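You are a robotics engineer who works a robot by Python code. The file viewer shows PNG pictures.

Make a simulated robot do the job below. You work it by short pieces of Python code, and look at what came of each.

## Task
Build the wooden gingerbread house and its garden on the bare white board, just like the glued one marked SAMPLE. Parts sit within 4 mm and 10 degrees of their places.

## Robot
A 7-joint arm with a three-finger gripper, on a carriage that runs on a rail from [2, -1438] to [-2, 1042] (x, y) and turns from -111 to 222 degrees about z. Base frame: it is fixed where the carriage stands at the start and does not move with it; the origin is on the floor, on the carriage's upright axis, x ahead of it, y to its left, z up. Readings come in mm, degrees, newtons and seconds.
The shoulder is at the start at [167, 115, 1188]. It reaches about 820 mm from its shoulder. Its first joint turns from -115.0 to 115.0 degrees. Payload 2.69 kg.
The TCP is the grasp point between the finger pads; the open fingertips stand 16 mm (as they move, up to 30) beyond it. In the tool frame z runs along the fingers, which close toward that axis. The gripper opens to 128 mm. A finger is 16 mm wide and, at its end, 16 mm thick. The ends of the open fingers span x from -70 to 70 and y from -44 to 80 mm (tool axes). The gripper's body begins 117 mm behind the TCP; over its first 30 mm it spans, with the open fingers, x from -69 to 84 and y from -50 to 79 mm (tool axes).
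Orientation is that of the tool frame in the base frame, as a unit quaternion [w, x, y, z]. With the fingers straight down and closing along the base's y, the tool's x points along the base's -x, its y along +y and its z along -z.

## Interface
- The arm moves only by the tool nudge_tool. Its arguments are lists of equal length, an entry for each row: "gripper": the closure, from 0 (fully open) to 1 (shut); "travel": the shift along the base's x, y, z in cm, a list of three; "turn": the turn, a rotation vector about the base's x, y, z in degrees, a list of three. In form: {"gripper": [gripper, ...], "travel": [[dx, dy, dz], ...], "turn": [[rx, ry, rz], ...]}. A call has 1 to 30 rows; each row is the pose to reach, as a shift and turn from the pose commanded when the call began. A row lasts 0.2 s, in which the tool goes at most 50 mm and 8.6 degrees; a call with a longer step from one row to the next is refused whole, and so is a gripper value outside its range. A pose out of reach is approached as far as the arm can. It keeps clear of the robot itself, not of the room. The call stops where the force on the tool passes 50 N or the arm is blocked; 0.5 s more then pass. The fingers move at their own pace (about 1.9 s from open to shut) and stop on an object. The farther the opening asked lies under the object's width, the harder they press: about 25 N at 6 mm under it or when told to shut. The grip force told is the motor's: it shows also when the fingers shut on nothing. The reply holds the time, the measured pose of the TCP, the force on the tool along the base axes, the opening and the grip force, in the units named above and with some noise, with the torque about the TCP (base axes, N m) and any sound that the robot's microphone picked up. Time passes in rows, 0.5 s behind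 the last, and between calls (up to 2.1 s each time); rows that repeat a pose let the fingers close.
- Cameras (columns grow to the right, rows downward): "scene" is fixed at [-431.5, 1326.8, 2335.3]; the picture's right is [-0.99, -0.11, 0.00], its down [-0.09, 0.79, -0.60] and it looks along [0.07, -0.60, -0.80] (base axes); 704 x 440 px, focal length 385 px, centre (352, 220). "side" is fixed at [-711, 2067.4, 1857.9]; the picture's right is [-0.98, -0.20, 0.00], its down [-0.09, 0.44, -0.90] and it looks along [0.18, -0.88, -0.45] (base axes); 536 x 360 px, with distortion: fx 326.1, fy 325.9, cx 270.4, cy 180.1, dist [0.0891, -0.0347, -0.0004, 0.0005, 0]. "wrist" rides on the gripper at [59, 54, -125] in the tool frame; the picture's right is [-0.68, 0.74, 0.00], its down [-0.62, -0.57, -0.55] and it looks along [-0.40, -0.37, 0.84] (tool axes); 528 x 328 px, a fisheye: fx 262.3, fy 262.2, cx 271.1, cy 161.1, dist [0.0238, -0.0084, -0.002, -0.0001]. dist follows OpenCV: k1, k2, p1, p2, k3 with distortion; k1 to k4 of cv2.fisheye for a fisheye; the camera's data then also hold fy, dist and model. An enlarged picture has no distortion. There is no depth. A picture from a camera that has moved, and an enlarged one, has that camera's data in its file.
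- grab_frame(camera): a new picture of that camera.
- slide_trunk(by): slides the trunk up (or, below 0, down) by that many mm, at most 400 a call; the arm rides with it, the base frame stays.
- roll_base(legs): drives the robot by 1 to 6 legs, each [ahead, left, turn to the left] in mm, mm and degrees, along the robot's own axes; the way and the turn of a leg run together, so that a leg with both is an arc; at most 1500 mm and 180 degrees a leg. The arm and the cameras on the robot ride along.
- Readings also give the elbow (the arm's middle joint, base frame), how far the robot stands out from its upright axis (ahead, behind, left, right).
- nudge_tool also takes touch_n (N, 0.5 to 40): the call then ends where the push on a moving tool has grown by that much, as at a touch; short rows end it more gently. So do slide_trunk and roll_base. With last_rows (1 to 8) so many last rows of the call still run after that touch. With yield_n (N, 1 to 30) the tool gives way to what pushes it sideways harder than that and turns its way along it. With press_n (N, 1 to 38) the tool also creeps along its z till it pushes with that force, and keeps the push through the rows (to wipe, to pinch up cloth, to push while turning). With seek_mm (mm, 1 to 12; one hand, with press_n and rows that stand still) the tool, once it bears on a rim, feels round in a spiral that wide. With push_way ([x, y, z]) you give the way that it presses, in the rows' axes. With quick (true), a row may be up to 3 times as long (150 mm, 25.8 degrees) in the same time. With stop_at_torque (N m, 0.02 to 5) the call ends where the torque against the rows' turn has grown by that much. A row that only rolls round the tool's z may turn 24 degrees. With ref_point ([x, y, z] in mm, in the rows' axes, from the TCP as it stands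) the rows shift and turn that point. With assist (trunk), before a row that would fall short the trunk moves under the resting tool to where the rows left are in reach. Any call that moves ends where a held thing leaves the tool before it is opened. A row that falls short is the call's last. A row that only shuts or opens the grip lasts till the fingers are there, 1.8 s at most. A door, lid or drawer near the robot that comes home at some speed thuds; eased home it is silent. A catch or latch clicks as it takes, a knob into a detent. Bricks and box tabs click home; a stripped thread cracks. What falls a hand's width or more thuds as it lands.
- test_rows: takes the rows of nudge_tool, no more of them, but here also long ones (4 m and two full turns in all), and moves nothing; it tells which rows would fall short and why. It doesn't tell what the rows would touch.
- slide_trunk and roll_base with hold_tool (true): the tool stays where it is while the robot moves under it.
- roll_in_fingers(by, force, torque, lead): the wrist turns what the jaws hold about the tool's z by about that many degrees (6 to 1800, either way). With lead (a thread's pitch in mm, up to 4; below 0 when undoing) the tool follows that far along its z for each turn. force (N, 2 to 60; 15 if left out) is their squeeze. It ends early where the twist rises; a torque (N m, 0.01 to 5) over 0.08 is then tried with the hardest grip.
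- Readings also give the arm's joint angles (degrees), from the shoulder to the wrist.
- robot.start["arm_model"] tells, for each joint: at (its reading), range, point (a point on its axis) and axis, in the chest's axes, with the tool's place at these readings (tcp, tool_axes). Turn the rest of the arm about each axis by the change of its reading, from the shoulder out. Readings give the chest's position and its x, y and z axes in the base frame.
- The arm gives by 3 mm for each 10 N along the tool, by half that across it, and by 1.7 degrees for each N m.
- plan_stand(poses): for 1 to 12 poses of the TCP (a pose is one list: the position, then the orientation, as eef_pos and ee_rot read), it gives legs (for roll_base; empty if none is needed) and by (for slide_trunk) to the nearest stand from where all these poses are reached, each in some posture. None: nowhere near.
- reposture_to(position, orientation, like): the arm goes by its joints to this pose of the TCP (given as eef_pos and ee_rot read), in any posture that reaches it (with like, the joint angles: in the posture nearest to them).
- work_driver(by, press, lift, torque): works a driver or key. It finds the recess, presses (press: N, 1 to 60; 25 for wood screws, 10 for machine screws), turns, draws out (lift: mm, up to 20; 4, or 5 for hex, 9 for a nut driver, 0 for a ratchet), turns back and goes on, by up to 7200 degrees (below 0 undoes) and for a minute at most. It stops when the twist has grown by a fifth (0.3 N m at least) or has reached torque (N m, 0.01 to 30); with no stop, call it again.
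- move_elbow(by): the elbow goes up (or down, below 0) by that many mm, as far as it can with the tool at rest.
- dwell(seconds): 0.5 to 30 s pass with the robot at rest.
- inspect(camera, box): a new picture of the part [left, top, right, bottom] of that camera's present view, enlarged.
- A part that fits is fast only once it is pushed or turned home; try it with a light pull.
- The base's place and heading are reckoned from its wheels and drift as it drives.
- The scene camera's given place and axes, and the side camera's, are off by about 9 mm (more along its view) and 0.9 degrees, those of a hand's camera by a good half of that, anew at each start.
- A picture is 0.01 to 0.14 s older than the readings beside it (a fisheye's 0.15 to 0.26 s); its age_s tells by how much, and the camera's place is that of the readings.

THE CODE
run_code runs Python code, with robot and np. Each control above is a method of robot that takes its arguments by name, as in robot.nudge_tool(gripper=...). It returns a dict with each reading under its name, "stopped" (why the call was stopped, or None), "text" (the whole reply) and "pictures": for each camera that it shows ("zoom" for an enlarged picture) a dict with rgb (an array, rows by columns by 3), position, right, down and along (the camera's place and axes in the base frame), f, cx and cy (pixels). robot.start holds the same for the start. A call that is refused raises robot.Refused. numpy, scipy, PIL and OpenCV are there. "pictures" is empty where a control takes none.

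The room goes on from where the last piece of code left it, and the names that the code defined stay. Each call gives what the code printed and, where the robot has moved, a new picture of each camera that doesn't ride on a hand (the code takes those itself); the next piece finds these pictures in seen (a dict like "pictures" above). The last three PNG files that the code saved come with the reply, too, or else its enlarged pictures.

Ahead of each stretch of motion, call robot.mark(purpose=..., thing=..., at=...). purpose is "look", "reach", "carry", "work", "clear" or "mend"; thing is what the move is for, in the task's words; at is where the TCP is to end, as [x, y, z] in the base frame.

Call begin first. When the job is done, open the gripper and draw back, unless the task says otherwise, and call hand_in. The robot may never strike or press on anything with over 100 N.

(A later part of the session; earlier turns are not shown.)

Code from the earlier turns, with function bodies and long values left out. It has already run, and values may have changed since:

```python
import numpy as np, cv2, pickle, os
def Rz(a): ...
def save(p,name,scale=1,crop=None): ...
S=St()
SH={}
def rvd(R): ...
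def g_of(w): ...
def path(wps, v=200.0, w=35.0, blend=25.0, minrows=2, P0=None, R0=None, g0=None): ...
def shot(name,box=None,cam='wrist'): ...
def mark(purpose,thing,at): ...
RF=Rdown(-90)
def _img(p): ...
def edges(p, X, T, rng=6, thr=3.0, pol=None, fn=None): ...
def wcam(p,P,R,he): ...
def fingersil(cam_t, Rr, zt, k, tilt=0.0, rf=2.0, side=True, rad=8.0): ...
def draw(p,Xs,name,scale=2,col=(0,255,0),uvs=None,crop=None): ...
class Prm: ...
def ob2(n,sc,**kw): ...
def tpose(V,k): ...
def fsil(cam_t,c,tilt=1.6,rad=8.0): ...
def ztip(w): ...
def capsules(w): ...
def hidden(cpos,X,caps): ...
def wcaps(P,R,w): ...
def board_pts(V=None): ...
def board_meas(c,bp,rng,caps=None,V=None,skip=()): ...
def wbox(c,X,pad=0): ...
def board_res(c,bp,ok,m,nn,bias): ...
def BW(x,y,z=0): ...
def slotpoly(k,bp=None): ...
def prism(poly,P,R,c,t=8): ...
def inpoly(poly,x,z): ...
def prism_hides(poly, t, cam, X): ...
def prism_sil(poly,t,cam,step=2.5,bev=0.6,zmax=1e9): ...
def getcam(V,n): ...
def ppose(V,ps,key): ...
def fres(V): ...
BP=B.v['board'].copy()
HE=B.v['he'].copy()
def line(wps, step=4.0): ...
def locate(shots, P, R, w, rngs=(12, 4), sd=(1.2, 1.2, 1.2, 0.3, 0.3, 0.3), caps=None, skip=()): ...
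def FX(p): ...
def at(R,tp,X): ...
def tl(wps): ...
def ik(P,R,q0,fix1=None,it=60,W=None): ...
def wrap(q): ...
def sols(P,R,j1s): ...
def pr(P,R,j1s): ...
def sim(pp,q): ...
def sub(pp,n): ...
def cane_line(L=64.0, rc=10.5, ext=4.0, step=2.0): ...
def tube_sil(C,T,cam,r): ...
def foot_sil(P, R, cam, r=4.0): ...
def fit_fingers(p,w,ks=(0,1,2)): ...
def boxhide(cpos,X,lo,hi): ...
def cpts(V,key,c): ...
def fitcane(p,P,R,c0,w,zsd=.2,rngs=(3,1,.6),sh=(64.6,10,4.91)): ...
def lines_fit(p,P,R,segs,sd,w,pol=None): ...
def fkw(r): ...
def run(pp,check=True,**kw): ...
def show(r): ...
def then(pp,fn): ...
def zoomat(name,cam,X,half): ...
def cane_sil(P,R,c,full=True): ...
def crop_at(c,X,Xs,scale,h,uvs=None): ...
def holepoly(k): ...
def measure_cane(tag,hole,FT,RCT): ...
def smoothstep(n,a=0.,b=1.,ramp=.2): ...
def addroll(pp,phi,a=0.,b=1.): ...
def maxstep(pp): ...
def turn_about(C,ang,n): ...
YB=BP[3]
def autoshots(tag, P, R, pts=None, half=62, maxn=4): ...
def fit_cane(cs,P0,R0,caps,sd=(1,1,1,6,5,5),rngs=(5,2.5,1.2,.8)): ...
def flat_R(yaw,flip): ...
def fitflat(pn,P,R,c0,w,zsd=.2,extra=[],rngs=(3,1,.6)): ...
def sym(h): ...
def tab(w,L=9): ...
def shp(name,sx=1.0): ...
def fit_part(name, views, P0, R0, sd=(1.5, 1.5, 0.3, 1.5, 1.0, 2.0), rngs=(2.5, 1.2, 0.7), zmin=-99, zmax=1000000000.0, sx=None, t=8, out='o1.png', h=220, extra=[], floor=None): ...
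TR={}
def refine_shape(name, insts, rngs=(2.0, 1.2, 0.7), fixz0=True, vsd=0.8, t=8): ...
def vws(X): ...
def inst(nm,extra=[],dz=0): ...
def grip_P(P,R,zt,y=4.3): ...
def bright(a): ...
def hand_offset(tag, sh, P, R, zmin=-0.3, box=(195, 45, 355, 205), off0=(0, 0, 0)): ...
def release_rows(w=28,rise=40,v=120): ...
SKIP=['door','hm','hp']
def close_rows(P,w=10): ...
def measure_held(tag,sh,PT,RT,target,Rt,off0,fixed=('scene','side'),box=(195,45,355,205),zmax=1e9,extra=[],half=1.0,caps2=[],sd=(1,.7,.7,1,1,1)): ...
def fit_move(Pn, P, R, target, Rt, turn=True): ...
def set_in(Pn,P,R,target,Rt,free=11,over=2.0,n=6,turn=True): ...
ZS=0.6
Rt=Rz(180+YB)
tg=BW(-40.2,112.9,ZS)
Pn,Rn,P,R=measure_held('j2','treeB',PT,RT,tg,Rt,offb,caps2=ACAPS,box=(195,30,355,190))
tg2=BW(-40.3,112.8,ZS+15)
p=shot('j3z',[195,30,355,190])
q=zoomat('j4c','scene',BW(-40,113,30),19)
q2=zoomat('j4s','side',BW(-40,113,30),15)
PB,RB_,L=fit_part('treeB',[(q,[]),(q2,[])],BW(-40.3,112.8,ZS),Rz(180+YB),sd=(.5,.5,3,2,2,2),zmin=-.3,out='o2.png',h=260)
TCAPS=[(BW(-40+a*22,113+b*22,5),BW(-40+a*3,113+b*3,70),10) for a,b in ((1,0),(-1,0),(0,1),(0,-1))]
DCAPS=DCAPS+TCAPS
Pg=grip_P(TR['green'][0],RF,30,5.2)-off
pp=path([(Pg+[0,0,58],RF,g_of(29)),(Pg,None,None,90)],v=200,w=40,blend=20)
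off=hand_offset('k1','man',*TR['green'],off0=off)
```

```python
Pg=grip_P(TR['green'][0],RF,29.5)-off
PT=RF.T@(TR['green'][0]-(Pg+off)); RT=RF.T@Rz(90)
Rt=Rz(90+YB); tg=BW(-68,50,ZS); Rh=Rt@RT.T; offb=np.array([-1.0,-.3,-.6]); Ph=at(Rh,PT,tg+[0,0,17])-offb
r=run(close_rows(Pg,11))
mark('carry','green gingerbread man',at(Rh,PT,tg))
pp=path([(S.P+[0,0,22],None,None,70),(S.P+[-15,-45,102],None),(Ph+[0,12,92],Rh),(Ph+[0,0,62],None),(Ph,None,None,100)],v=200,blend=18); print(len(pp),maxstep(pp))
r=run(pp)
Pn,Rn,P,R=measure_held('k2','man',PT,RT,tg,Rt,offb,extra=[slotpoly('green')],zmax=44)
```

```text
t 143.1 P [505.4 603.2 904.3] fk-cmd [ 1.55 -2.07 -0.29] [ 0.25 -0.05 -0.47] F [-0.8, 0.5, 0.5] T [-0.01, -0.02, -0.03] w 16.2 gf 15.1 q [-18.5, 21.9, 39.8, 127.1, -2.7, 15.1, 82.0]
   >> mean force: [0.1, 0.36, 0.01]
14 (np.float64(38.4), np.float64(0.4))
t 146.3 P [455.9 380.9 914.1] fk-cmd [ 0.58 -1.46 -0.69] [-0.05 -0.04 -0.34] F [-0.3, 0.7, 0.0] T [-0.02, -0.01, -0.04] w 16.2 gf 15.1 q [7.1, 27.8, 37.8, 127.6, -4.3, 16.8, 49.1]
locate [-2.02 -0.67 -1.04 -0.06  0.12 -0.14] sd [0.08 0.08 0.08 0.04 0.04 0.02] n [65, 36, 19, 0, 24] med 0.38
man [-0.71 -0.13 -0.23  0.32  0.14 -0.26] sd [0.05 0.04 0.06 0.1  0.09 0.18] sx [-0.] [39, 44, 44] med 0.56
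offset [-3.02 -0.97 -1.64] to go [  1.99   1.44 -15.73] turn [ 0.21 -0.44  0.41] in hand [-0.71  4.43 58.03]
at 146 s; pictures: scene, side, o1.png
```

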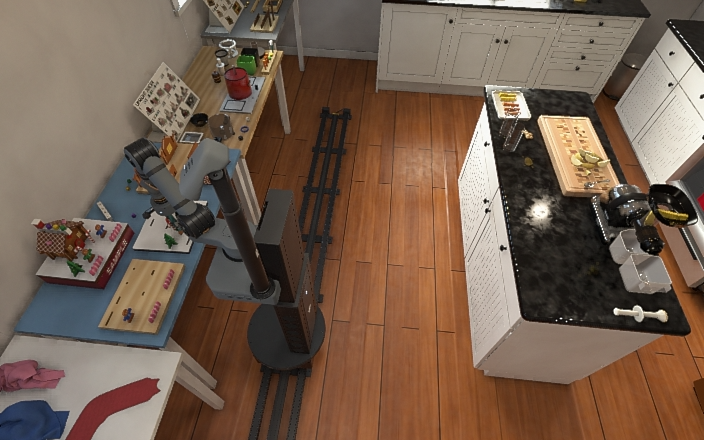

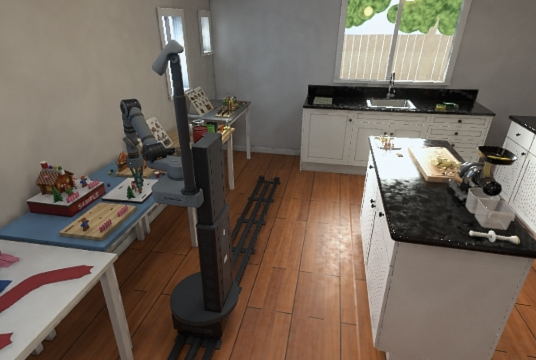

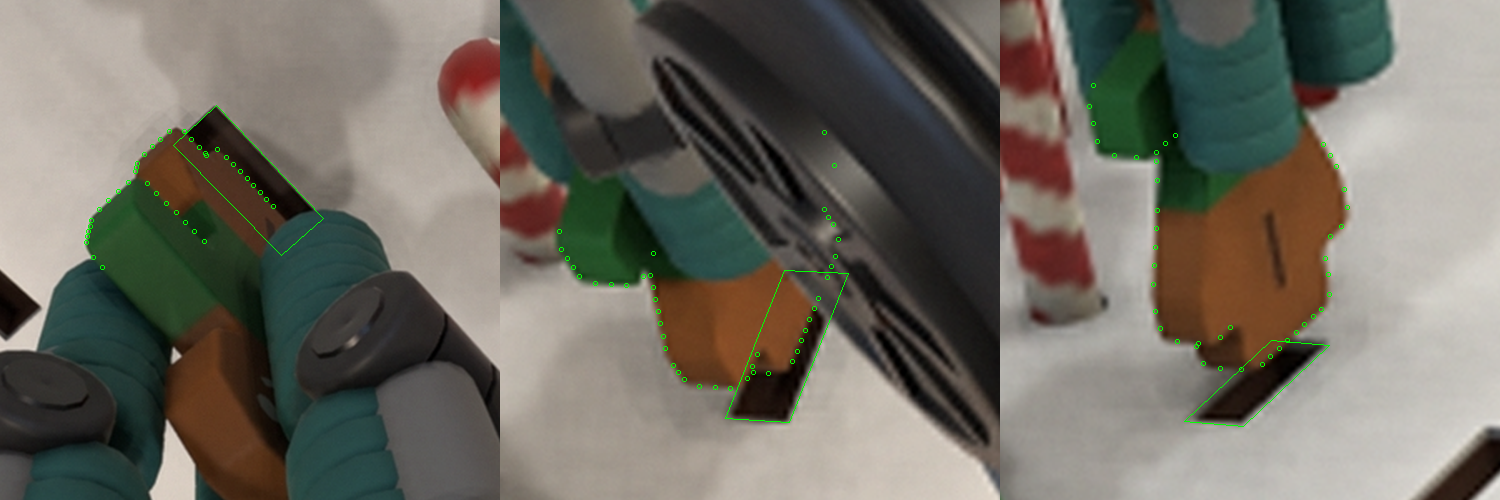

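```python
r=set_in(Pn,P,R,tg,Rt,turn=[0,0,1],n=5)
p=shot('k3z',[195,45,355,205]); q=zoomat('k3s','side',tg+[0,0,20],12)
save(np.hstack([p['rgb'],cv2.resize(q['rgb'],(792,528))]),'w2.png',.7)
```

```text
cmd now [459.33 382.39 898.67] short of the end by [ 0.    0.   -1.57]
t 148.7 P [460.9 381.  898.6] fk-cmd [ 1.69 -1.65  0.  ] [-0.07  0.12 -0.24] F [-0.1, 0.2, 0.2] T [-0.02, 0.05, 0.0] w 16.2 gf 15.1 q [6.6, 27.9, 41.1, 126.5, -4.2, 14.4, 50.1]
   >> stopped in row 8: the force on the tool changed by as much as was asked; the commanded pose now lies on the row's line, as far along as the tool got
end above the aim by -0.43
at 149 s; pictures: scene, side, w2.png
```

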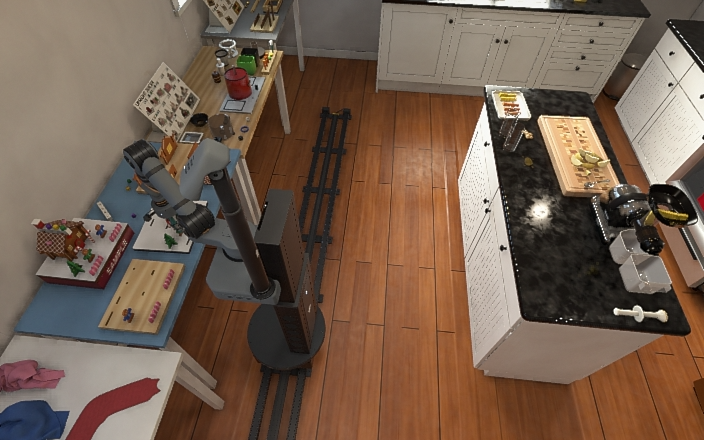

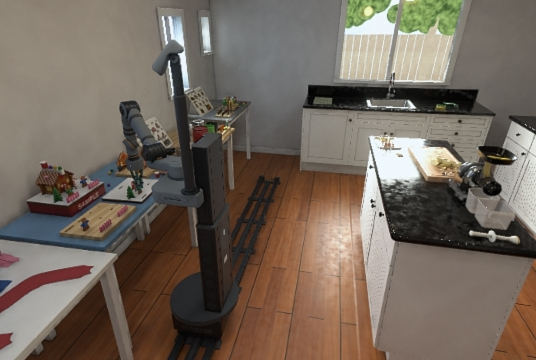

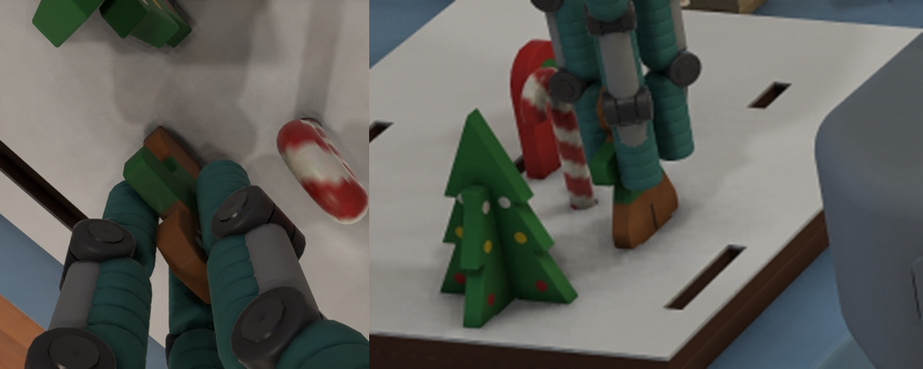

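```python
SKIP.append('green'); DCAPS=DCAPS+[(BW(-68,50+s*10,5),BW(-68,50+s*18,40),11) for s in(1,-1)]+[(BW(-68,50,5),BW(-68,50,60),13)]
mark('clear','green gingerbread man',S.P+[0,0,60])
r=run(release_rows(25,60,140))
off=np.array([-1.0,-1.1,-1.0])
Pg=grip_P(TR['blue'][0],RF,30,5.2)-off
mark('reach','blue gingerbread man',Pg)
pp=path([(S.P+[2,40,14],None,g_of(29)),([Pg[0]-5,Pg[1]-45,968],RF),(Pg+[0,0,50],None),(Pg,None,None,90)],v=225,blend=22); print(len(pp),maxstep(pp))
r=run(pp)
off=hand_offset('l1','man',*TR['blue'],off0=off)
```

```text
t 150.2 P [458.7 383.9 958.7] fk-cmd [ 0.6  -0.17 -0.3 ] [-0.02  0.22 -0.13] F [0.2, 0.7, -0.6] T [0.03, 0.01, 0.0] w 25.2 gf 0.1 q [7.6, 26.3, 29.5, 127.0, -7.3, 27.4, 47.0]
14 (np.float64(45.2), np.float64(0.3))
t 153.3 P [504.8 814.6 904.8] fk-cmd [ 0.5   0.15 -0.32] [ 0.07 -0.   -0.1 ] F [0.4, -0.1, 0.1] T [-0.02, -0.02, 0.0] w 29.4 gf 0.0 q [-39.4, 15.2, 45.0, 111.3, -6.8, 27.4, 107.0]
man [-1.09  0.42 -2.36  0.17  0.05 -0.54] sd [0.08 0.18 0.31 0.13 0.11 0.24] sx [-0.] [67] med 0.36
hand offset [-0.63 -0.03  1.36]
at 153 s; pictures: scene, side, o1.png
```

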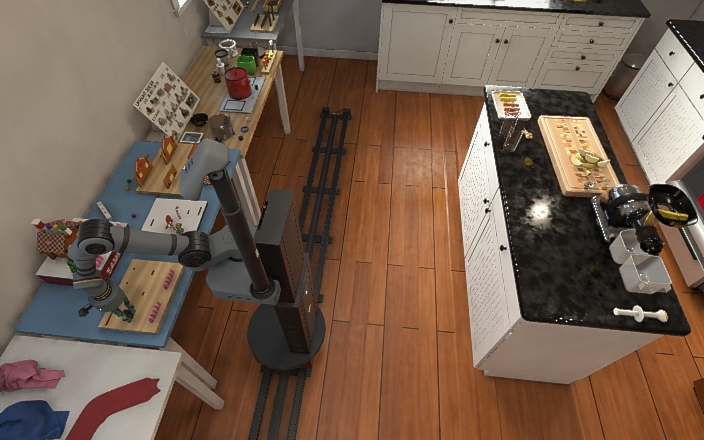

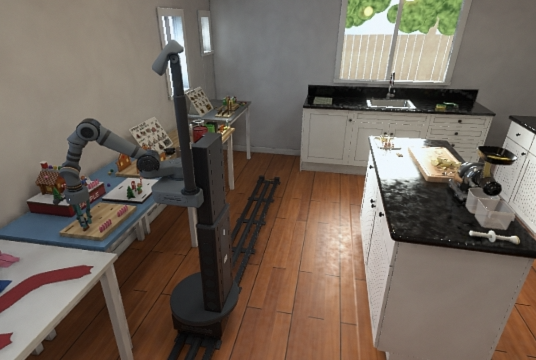

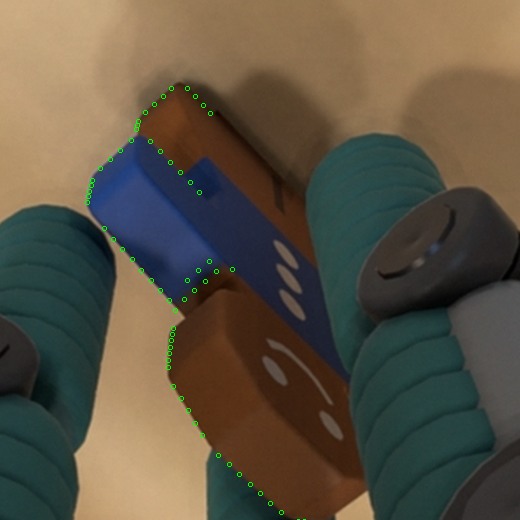

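```python
off[2]=0.3
Pg=grip_P(TR['blue'][0],RF,29.5)-off
PT=RF.T@(TR['blue'][0]-(Pg+off)); RT=RF.T@Rz(90)
Rt=Rz(90+YB); tg=BW(-58,-75,ZS); Rh=Rt@RT.T; offb=np.array([-2.0,-.8,-1.0]); Ph=at(Rh,PT,tg+[0,0,17])-offb
r=run(close_rows(Pg,11))
mark('carry','blue gingerbread man',at(Rh,PT,tg))
pp=path([(S.P+[0,0,22],None,None,70),(S.P+[-8,-70,102],None),(Ph+[-4,25,92],Rh),(Ph+[0,0,62],None),(Ph,None,None,100)],v=230,blend=18); print(len(pp),maxstep(pp))
r=run(pp)
Pn,Rn,P,R=measure_held('l2','man',PT,RT,tg,Rt,offb,extra=[slotpoly('blue')],zmax=44)
```

```text
t 154.4 P [505.3 812.6 902.7] fk-cmd [ 1.58 -1.27  0.43] [ 0.17 -0.19 -0.19] F [0.2, 0.6, -1.2] T [-0.03, -0.02, -0.03] w 15.9 gf 16.1 q [-39.2, 15.4, 45.1, 111.5, -6.6, 26.8, 106.8]
   >> mean force: [0.16, -0.19, 0.78]
19 (np.float64(46.1), np.float64(0.2))
t 158.6 P [472.8 255.9 916.3] fk-cmd [ 0.92 -2.42  0.49] [-0.09 -0.03 -0.45] F [-0.2, 0.1, -0.3] T [0.02, -0.02, 0.01] w 15.9 gf 15.5 q [18.4, 26.4, 45.6, 104.9, -8.8, 34.1, 34.8]
locate [-0.71 -0.66  3.41 -0.22  0.27 -0.06] sd [0.2  0.17 0.15 0.08 0.08 0.03] n [4, 28, 4, 6] med 0.58
man [-0.26  0.3  -0.99  0.1   0.02 -0.29] sd [0.06 0.05 0.08 0.12 0.11 0.27] sx [-0.] [40, 16, 42] med 0.63
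offset [-2.71 -1.46  2.41] to go [  1.28   1.16 -19.4 ] turn [ 0.24 -0.37  0.35] in hand [-0.26  4.   58.79]
at 159 s; pictures: scene, side, o1.png
```

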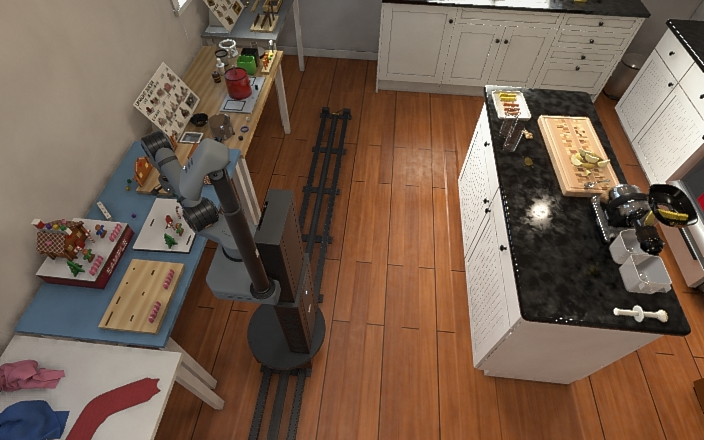

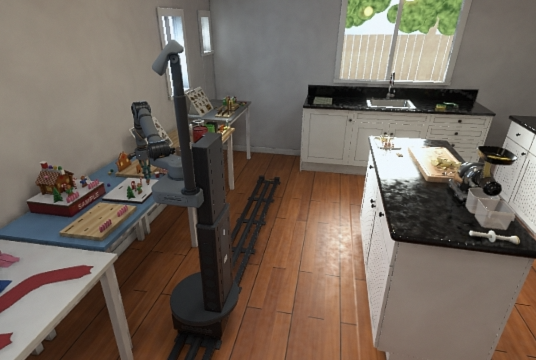

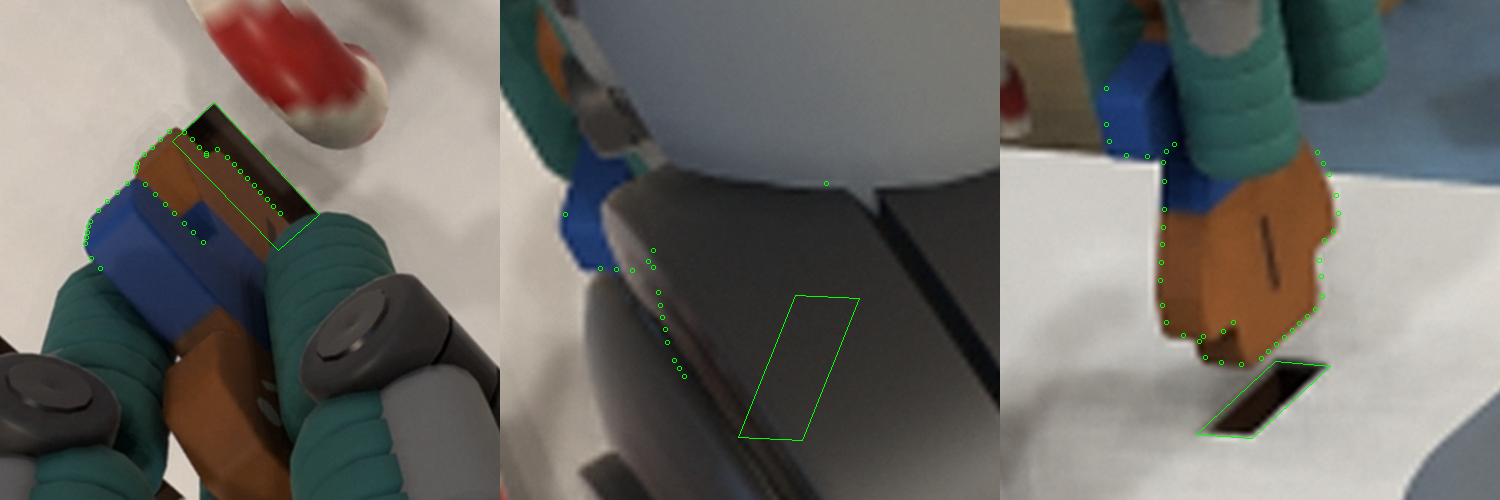

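```python
shot('l2a',[100,110,250,260]); shot('l2b',[330,20,480,170]); shot('l2c',[300,160,450,310]); shot('l2d',[60,0,220,140])
own=[(P+[0,-16,z],P+[0,16,z],8) for z in (0,12,24,36)]
Pn,Rn=locate(['l2a','l2b','l2c','l2d','l2z'],Pn,S.R,16,caps=DCAPS+own,skip=SKIP,rngs=(6,3))
cp=wcaps(Pn,Rn,16)
P,R,L=fit_part('man',[(wcam(SH['l2z'],Pn,Rn,HE),cp),(FX(SH['l2side']),cp)],Pn+Rn@PT,Rn@RT,sd=(1,.7,1.5,1,1,1),zmax=44,extra=[slotpoly('blue')],h=200)
print(Pn-S.P,tg-P,Rn.T@(P-Pn))
if np.abs((tg-P)[:2]).max()<2.5:
    r=set_in(Pn,P+[.3,0,0],R,tg,Rt,turn=[0,0,1],n=5)
    q=zoomat('l3s','side',tg+[0,0,20],12); save(q,'w2.png',.8)
```

```text
locate [ 0.    0.24  0.16 -0.31  0.28 -0.03] sd [0.16 0.22 0.18 0.09 0.08 0.05] n [8, 11, 0, 36, 8] med 0.33
man [-0.27  0.28 -1.17  0.21 -0.01  0.11] sd [0.07 0.05 0.08 0.13 0.12 0.29] sx [-0.] [40, 42] med 0.69
[-2.71 -1.22  2.57] [  1.27   1.02 -19.38] [-0.27  4.02 58.97]
cmd now [473.63 257.92 897.05] short of the end by [ 0.   0.  -3.2]
t 161.0 P [472.  257.5 896.3] fk-cmd [ 0.9  -2.05  0.  ] [-0.06 -0.01 -0.26] F [-0.1, -0.1, 0.9] T [-0.01, -0.02, 0.03] w 15.9 gf 15.5 q [18.0, 26.7, 48.6, 104.5, -8.0, 31.1, 35.6]
   >> stopped in row 9: the force on the tool changed by as much as was asked; the commanded pose now lies on the row's line, as far along as the tool got
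end above the aim by 1.2
at 161 s; pictures: scene, side, o1.png, w2.png
```

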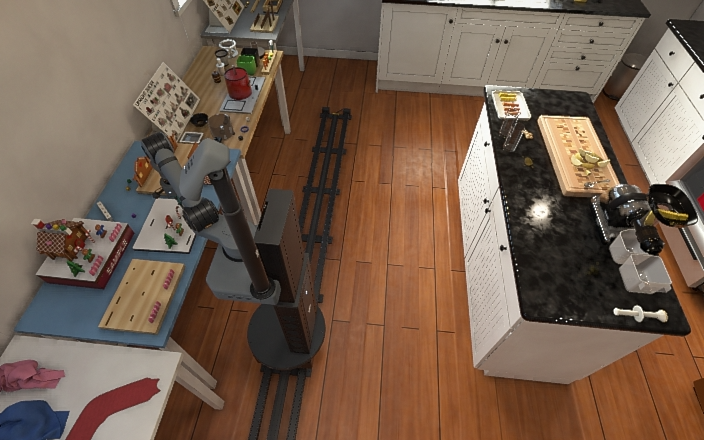

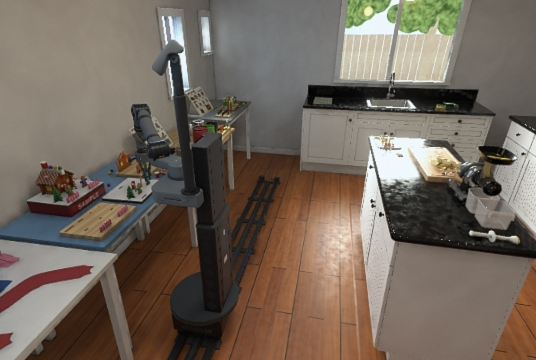

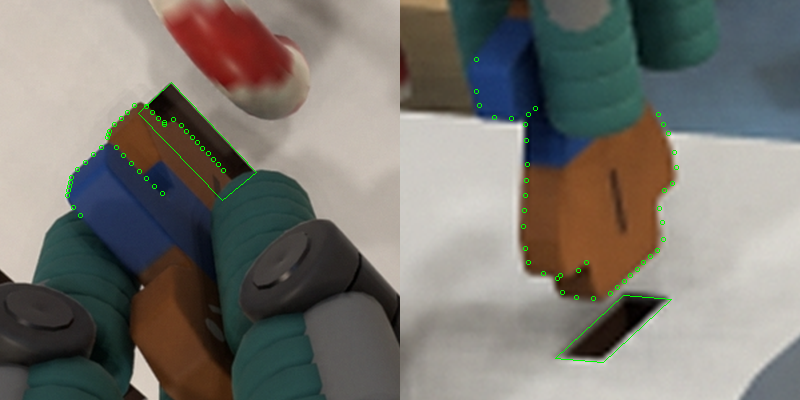

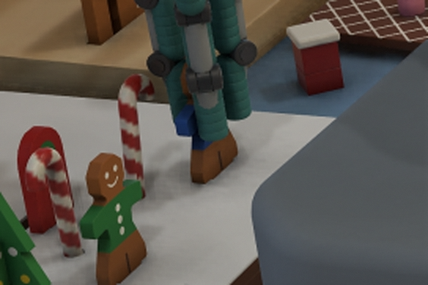

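```python
SKIP.append('blue'); DCAPS=DCAPS+[(BW(-58,-75+s*10,5),BW(-58,-75+s*18,40),11) for s in(1,-1)]+[(BW(-58,-75,5),BW(-58,-75,60),13)]
mark('clear','blue gingerbread man',S.P+[0,0,56])
r=run(release_rows(24,56,140))
off=np.array([-.8,-.5,0.])
Pg=grip_P(TR['fence2'][0],RF,7.5,5.2)-off
mark('reach','fence',Pg)
pp=path([(S.P+[-18,45,12],None,g_of(29)),([420,480,962],RF),([Pg[0],Pg[1]-50,945],RF),(Pg+[0,0,40],None),(Pg,None,None,90)],v=230,blend=22); print(len(pp),maxstep(pp))
r=run(pp)
off=hand_offset('m1','fence',*TR['fence2'],off0=off,box=(180,30,360,210))
```

```text
t 162.6 P [474.2 256.2 953.2] fk-cmd [ 1.87 -1.65 -0.11] [-0.07 -0.04 -0.25] F [-0.3, -0.2, -0.5] T [0.01, -0.01, 0.0] w 23.7 gf 0.1 q [18.7, 25.6, 40.0, 104.7, -10.6, 40.9, 33.3]
16 (np.float64(46.1), np.float64(0.5))
t 166.0 P [415.4 783.  879.7] fk-cmd [ 1.75 -2.52  1.2 ] [ 0.04  0.23 -0.17] F [-0.4, 0.5, 0.2] T [0.02, 0.01, 0.01] w 27.9 gf 0.1 q [-63.5, 49.6, 44.1, 127.2, -2.0, 10.3, 100.7]
fence [ 0.62  0.3  -1.77  0.08 -0.15 -0.14] sd [0.06 0.11 0.25 0.15 0.15 0.11] sx [-0.] [65] med 0.3
hand offset [-0.53 -1.07  1.77]
at 166 s; pictures: scene, side, o1.png
```

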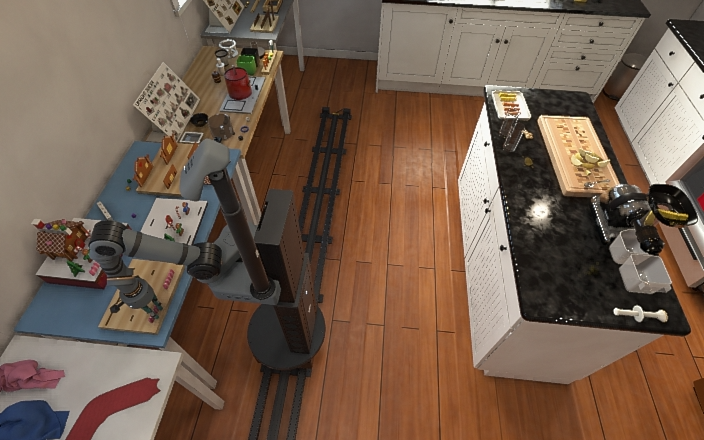

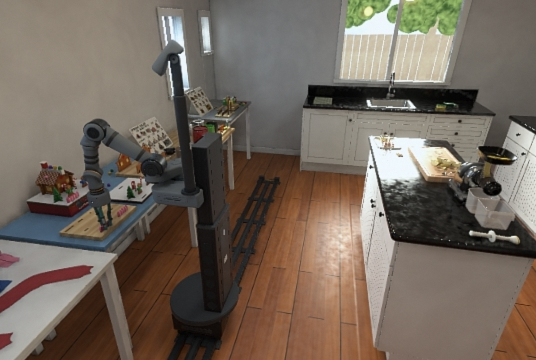

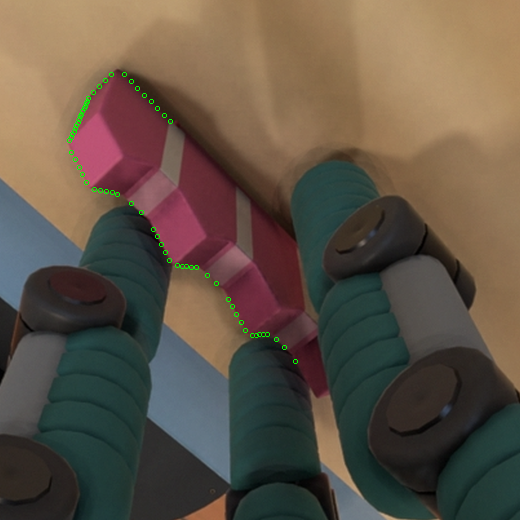

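```python
off[2]=1.3
Pg=grip_P(TR['fence2'][0],RF,8)-off
PT=RF.T@(TR['fence2'][0]-(Pg+off)); RT=RF.T@Rz(90)
Rt=Rz(90+YB); tg=BW(-112,85,ZS); Rh=Rt@RT.T; offb=np.array([-2.0,-.8,0.]); Ph=at(Rh,PT,tg+[0,0,17])-offb
r=run(close_rows(Pg,11))
mark('carry','fence',at(Rh,PT,tg))
pp=path([(S.P+[0,0,22],None,None,70),(S.P+[0,-25,64],None),(Ph+[-2,40,50],Rh),(Ph+[0,0,22],None),(Ph,None,None,80)],v=220,blend=18); print(len(pp),maxstep(pp))
r=run(pp)
Pn,Rn,P,R=measure_held('m2','fence',PT,RT,tg,Rt,offb,extra=[slotpoly('fp')],box=(180,30,360,210),half=1.15)
```

```text
t 167.1 P [414.  782.6 880.3] fk-cmd [ 1.   -2.3   1.48] [ 0.08  0.17 -0.36] F [-0.3, 0.5, 0.1] T [-0.01, -0.03, 0.02] w 15.4 gf 15.3 q [-63.6, 49.6, 44.2, 127.2, -1.8, 10.1, 100.9]
   >> mean force: [-0.02, -0.07, 0.47]
14 (np.float64(41.8), np.float64(0.3))
t 170.5 P [414.6 414.2 892.1] fk-cmd [ 2.43 -2.6  -0.24] [-0.12  0.05 -0.09] F [-0.4, -0.3, -0.1] T [-0.01, -0.04, 0.0] w 15.4 gf 15.5 q [-23.8, 69.6, 42.8, 124.6, -4.2, 14.5, 39.0]
locate [ 1.04 -0.74 -0.75 -0.01  0.17 -0.38] sd [0.14 0.08 0.23 0.05 0.1  0.02] n [17, 16, 6, 1, 7] med 0.28
fence [-0.01 -0.22  2.68  0.09  0.12 -0.18] sd [0.04 0.04 0.07 0.08 0.12 0.1 ] sx [0.] [70, 5, 41] med 0.28
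offset [-0.96 -1.54 -0.75] to go [ -1.16   0.78 -18.92] turn [ 0.13 -0.26  0.56] in hand [-0.01  4.52 33.62]
at 170 s; pictures: scene, side, o1.png
```

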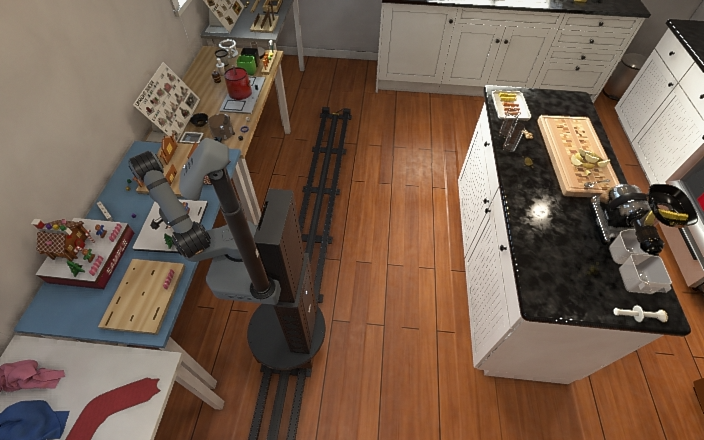

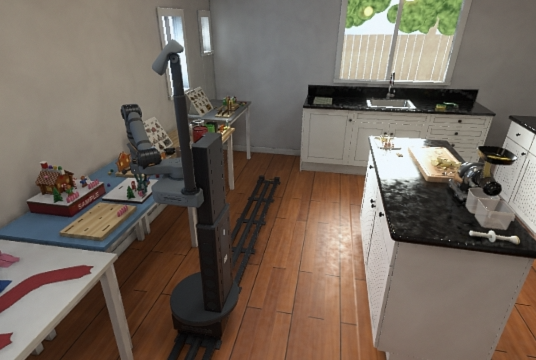

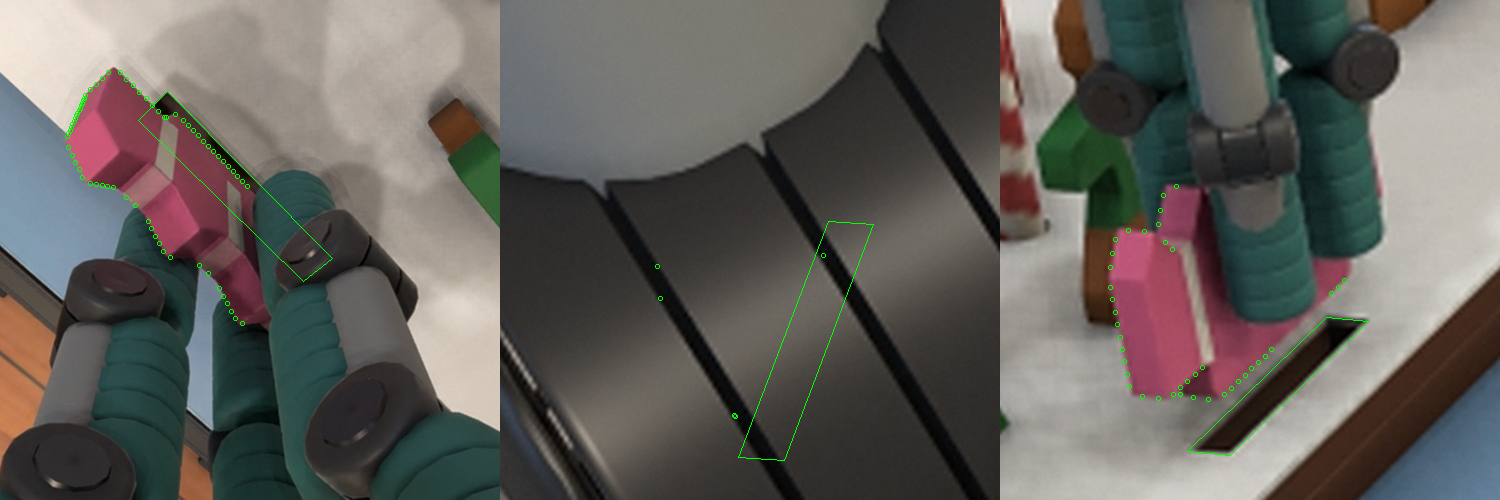

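```python
r=set_in(Pn,P,R,tg,Rt,turn=[0,0,1],n=5)
q=zoomat('m3s','side',tg+[0,0,20],14); save(q,'w2.png',.8)
```

```text
cmd now [412.   415.67 872.9 ] short of the end by [ 0.   0.  -1.1]
t 173.0 P [413.2 416.1 873.8] fk-cmd [ 1.94 -1.56  0.  ] [-0.02  0.09 -0.17] F [0.2, -0.4, -0.2] T [0.01, 0.0, -0.03] w 15.4 gf 15.2 q [-24.2, 70.1, 46.6, 124.1, -3.2, 10.8, 39.3]
   >> stopped in row 9: the force on the tool changed by as much as was asked; the commanded pose now lies on the row's line, as far along as the tool got
end above the aim by -0.9
at 173 s; pictures: scene, side, w2.png
```

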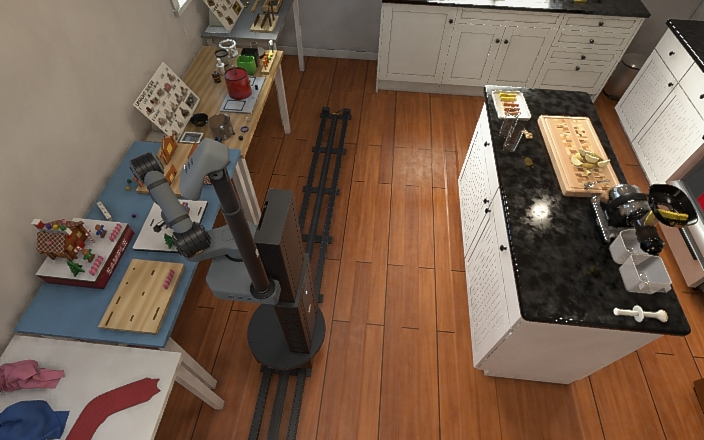

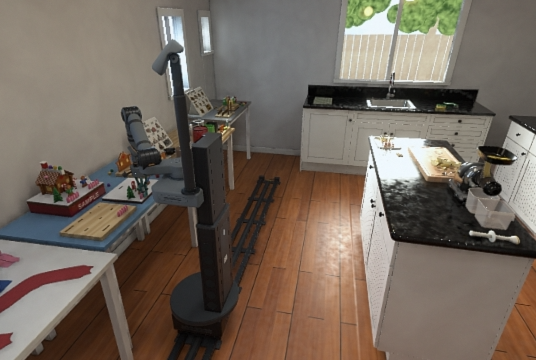

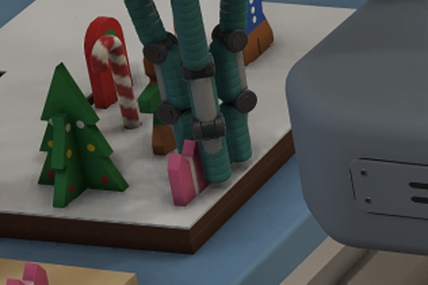

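```python
SKIP.append('fp'); DCAPS=DCAPS+[(BW(-112,48,z),BW(-112,122,z),9) for z in (4,16,27)]
mark('clear','fence',S.P+[0,0,42])
r=run(release_rows(25,42,130))
off=np.array([-.8,-1.2,-.6])
Pg=grip_P(TR['fence1'][0],RF,8,5.2)-off
mark('reach','fence',Pg)
pp=path([(S.P+[0,35,12],None,g_of(29)),([Pg[0],Pg[1]-30,928],RF),(Pg+[0,0,34],None),(Pg,None,None,90)],v=200,blend=20); print(len(pp),maxstep(pp))
r=run(pp)
off=hand_offset('n1','fence',*TR['fence1'],off0=off,box=(180,30,360,210))
```

```text
t 174.5 P [412.4 414.3 916. ] fk-cmd [ 1.57 -2.84  0.68] [-0.1   0.01 -0.07] F [0.1, -0.1, 0.4] T [0.0, -0.03, -0.02] w 24.4 gf 0.0 q [-23.0, 68.9, 38.0, 126.1, -4.9, 18.3, 37.1]
9 (np.float64(38.3), np.float64(0.6))
t 176.6 P [412.2 634.2 882.8] fk-cmd [-0.01 -1.51 -0.26] [-0.09  0.08 -0.47] F [0.2, 0.0, -0.8] T [0.04, 0.01, 0.02] w 28.5 gf 0.1 q [-52.9, 66.2, 42.6, 134.6, -3.1, 3.3, 78.4]
fence [-0.15 -1.11  0.05  0.4  -0.25 -0.01] sd [0.06 0.11 0.28 0.15 0.16 0.12] sx [0.] [63] med 0.26
hand offset [-2.06 -0.96 -0.65]
at 177 s; pictures: scene, side, o1.png
```

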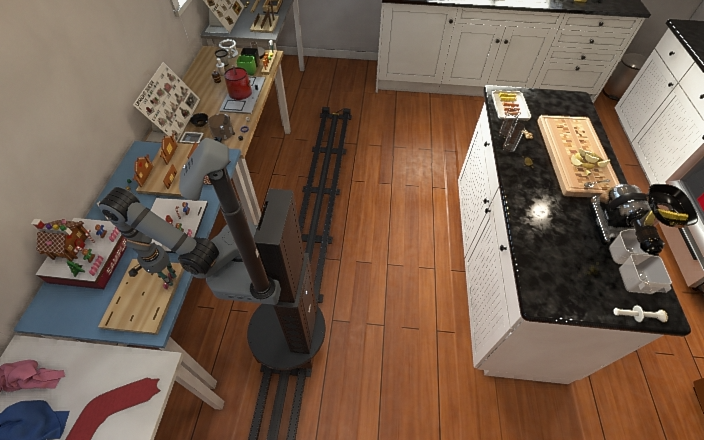

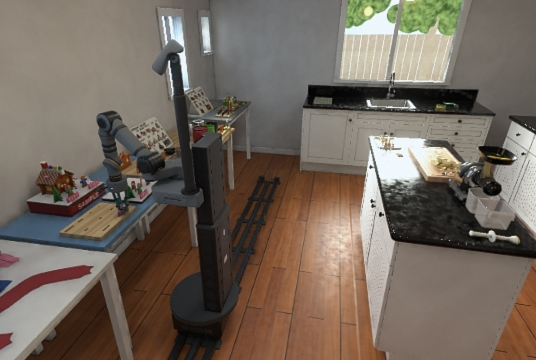

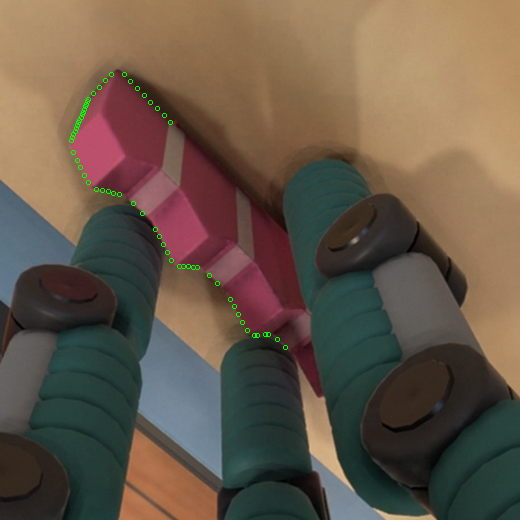

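```python
Pg=grip_P(TR['fence1'][0],RF,8)-off
PT=RF.T@(TR['fence1'][0]-(Pg+off)); RT=RF.T@Rz(90)
Rt=Rz(90+YB); tg=BW(-112,-85,ZS); Rh=Rt@RT.T; offb=np.array([-1.8,-1.3,.5]); Ph=at(Rh,PT,tg+[0,0,17])-offb
r=run(close_rows(Pg,11))
mark('carry','fence',at(Rh,PT,tg))
pp=path([(S.P+[0,0,22],None,None,70),(S.P+[-2,-30,60],None),(Ph+[-6,50,48],Rh),(Ph+[0,0,22],None),(Ph,None,None,80)],v=220,blend=18); print(len(pp),maxstep(pp))
r=run(pp)
Pn,Rn,P,R=measure_held('n2','fence',PT,RT,tg,Rt,offb,extra=[slotpoly('fm')],box=(180,30,360,210),half=1.15,fixed=('side',),sd=(1,.7,1.2,1,1,1))
```

```text
t 177.9 P [415.3 633.1 882.2] fk-cmd [ 0.17 -2.2  -0.45] [-0.11  0.04 -0.42] F [0.5, -1.0, -0.1] T [0.02, -0.01, -0.02] w 16.1 gf 14.4 q [-52.6, 65.9, 42.7, 134.2, -3.1, 3.6, 78.2]
   >> mean force: [-0.33, -0.02, 0.47]
14 (np.float64(44.0), np.float64(0.3))
t 181.2 P [418.4 245.2 892.5] fk-cmd [ 0.15 -1.37 -0.06] [-0.16 -0.17 -0.23] F [0.0, 0.1, -0.4] T [0.02, -0.01, -0.01] w 15.6 gf 14.5 q [-2.2, 60.6, 50.8, 100.5, -8.3, 33.0, 21.1]
locate [-0.7   0.82 -0.65  0.05  0.06 -0.03] sd [0.31 0.76 0.84 0.27 0.29 0.17] n [4, 7] med 0.18
fence [-0.15 -0.08 -0.45  0.02 -0.24 -0.27] sd [0.05 0.07 0.18 0.08 0.16 0.11] sx [0.] [70, 19] med 0.27
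offset [-2.5  -0.48 -0.15] to go [  0.65  -0.7  -15.9 ] turn [-0.29 -0.09  0.3 ] in hand [-0.15  4.38 36.75]
at 181 s; pictures: scene, side, o1.png
```

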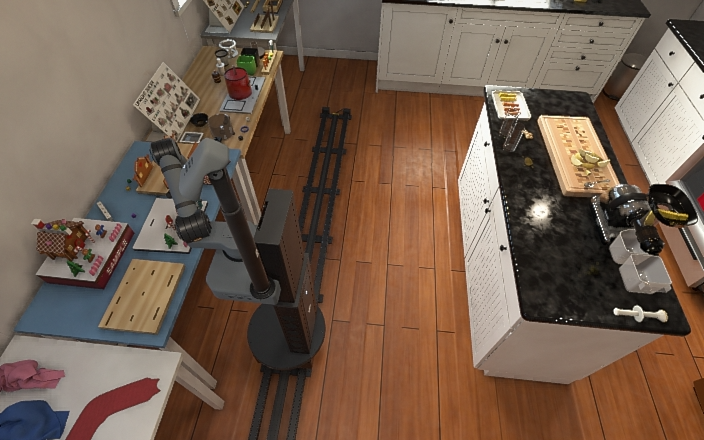

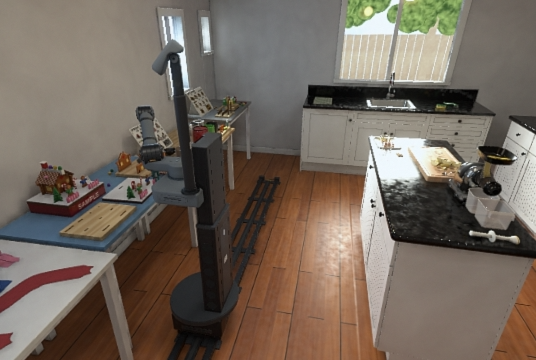

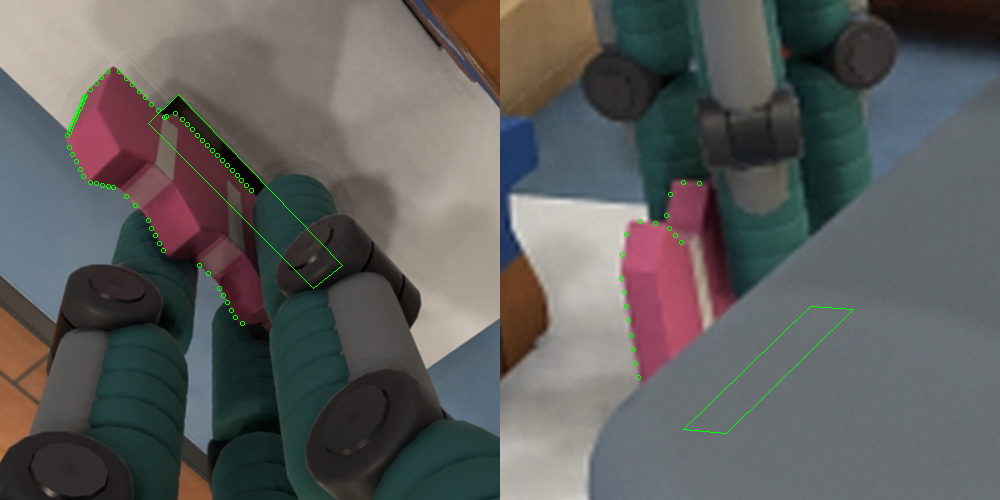

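```python
shot('n2a',[130,20,270,160]); shot('n2b',[330,110,500,260]); shot('n2c',[230,40,320,130])
own=[(P+[0,-38,z],P+[0,38,z],7) for z in (0,12,24)]
Pn2,Rn2=locate(['n2a','n2b','n2c','n2z'],Pn,Rn,16,caps=DCAPS+own,skip=SKIP,rngs=(6,3)); P2=Pn2+Rn2@Rn.T@(P-Pn); print(tg-P2)
Pm=(P+P2)/2
r=set_in(Pn,Pm,R,tg,Rt,turn=[0,0,1],n=5)
p=shot('n3z',[180,30,360,210]); save(p,'w2.png',.8)
```

```text
locate [-0.04 -0.03 -0.14 -0.04  0.01 -0.01] sd [0.25 0.7  0.69 0.24 0.21 0.12] n [7, 8, 6, 10] med 0.07
[  0.7   -0.64 -15.76]
t 183.3 P [419.6 244.4 876.4] fk-cmd [ 0.98 -1.53  1.24] [-0.13 -0.22 -0.61] F [0.5, -0.2, 2.7] T [0.04, -0.05, -0.01] w 15.6 gf 14.2 q [-2.1, 60.4, 53.6, 99.5, -7.6, 30.9, 21.7]
end above the aim by -0.76
at 183 s; pictures: scene, side, w2.png
```

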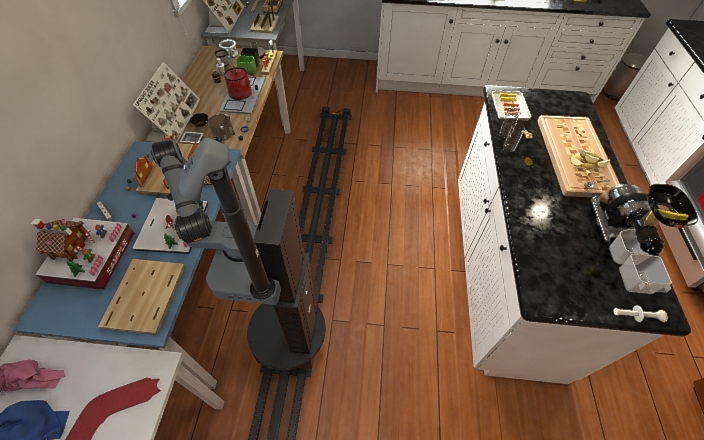

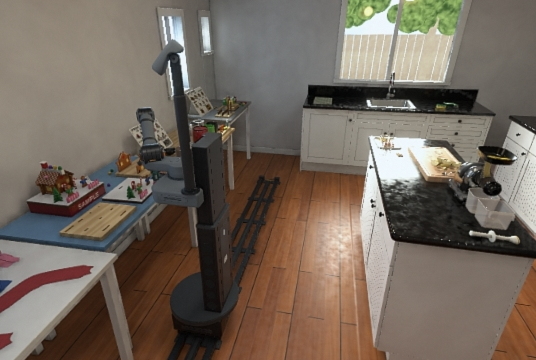

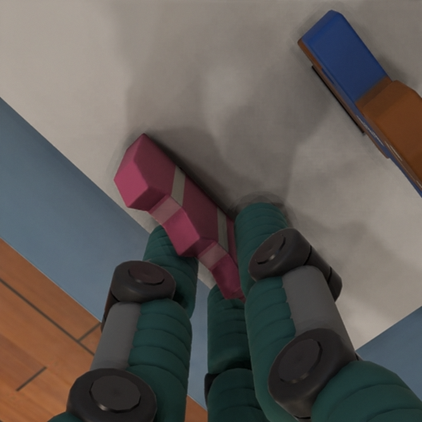

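```python
SKIP.append('fm'); DCAPS=DCAPS+[(BW(-112,-48,z),BW(-112,-122,z),9) for z in (4,16,27)]
mark('clear','fence',S.P+[0,0,75])
r=run(release_rows(28,75,150))
mark('reach','back gable',[696,-112,965])
P0=S.P.copy(); R0=S.R.copy()
r=robot.roll_base(legs=[[0,-513,0]]); S.stand=2
print(r['text'])
CH=np.array([0.3,57.5,1205.5]); S.P=P0+[0.8,-513,0]; show(r)
q=zoomat('o1c','scene',[690,0,890],42); save(q,'w1.png',1.6)
q2=zoomat('o1s','side',BW(0,0,30),24); save(q2,'w2.png',1.8)
q3=zoomat('o1g','scene',BW(-20,0,30),36); save(q3,'w3.png',1.6)
```

```text
t 185.0 P [418.8 246.1 950.5] fk-cmd [-0.41 -0.33  0.36] [-0.15 -0.21 -0.1 ] F [0.7, 0.1, 0.9] T [0.0, -0.01, 0.03] w 28.9 gf 0.1 q [-0.8, 58.9, 41.7, 101.9, -10.7, 42.0, 18.5]
time: 188.1
eef_pos: [422.8, -267.5, 950.1]
ee_rot: [0.003, 0.691, 0.723, 0.0]
ft_force: [0.1, 0.5, 0.3]
wrist_torque: [0.0, -0.01, 0.01]
width: 28.9
grip_force: 0.1
joint angles: [-0.8, 58.8, 41.7, 101.8, -10.6, 42.1, 18.5]
elbow: [333.9, -126.6, 1397.5]
trunk travel left (down, up): [-823.0, 167.0]
robot x, y, heading: [-2.1, 53.9, 0.2]
stands out: [497.0, 219.0, 1197.0, 1703.0]
chest position: [-0.5, 56.5, 1205.3]
chest axes: [[1.0, 0.0032, 0.0], [-0.0032, 1.0, -0.0009], [0.0, 0.0009, 1.0]]
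t 188.1 P [ 422.8 -267.5  950.1] fk-cmd [ 0.66 -0.09  0.65] [-0.13 -0.29 -0.13] F [0.1, 0.5, 0.3] T [0.0, -0.01, 0.01] w 28.9 gf 0.1 q [-0.8, 58.8, 41.7, 101.8, -10.6, 42.1, 18.5]
at 188 s; pictures: scene, side, w1.png, w2.png, w3.png
```

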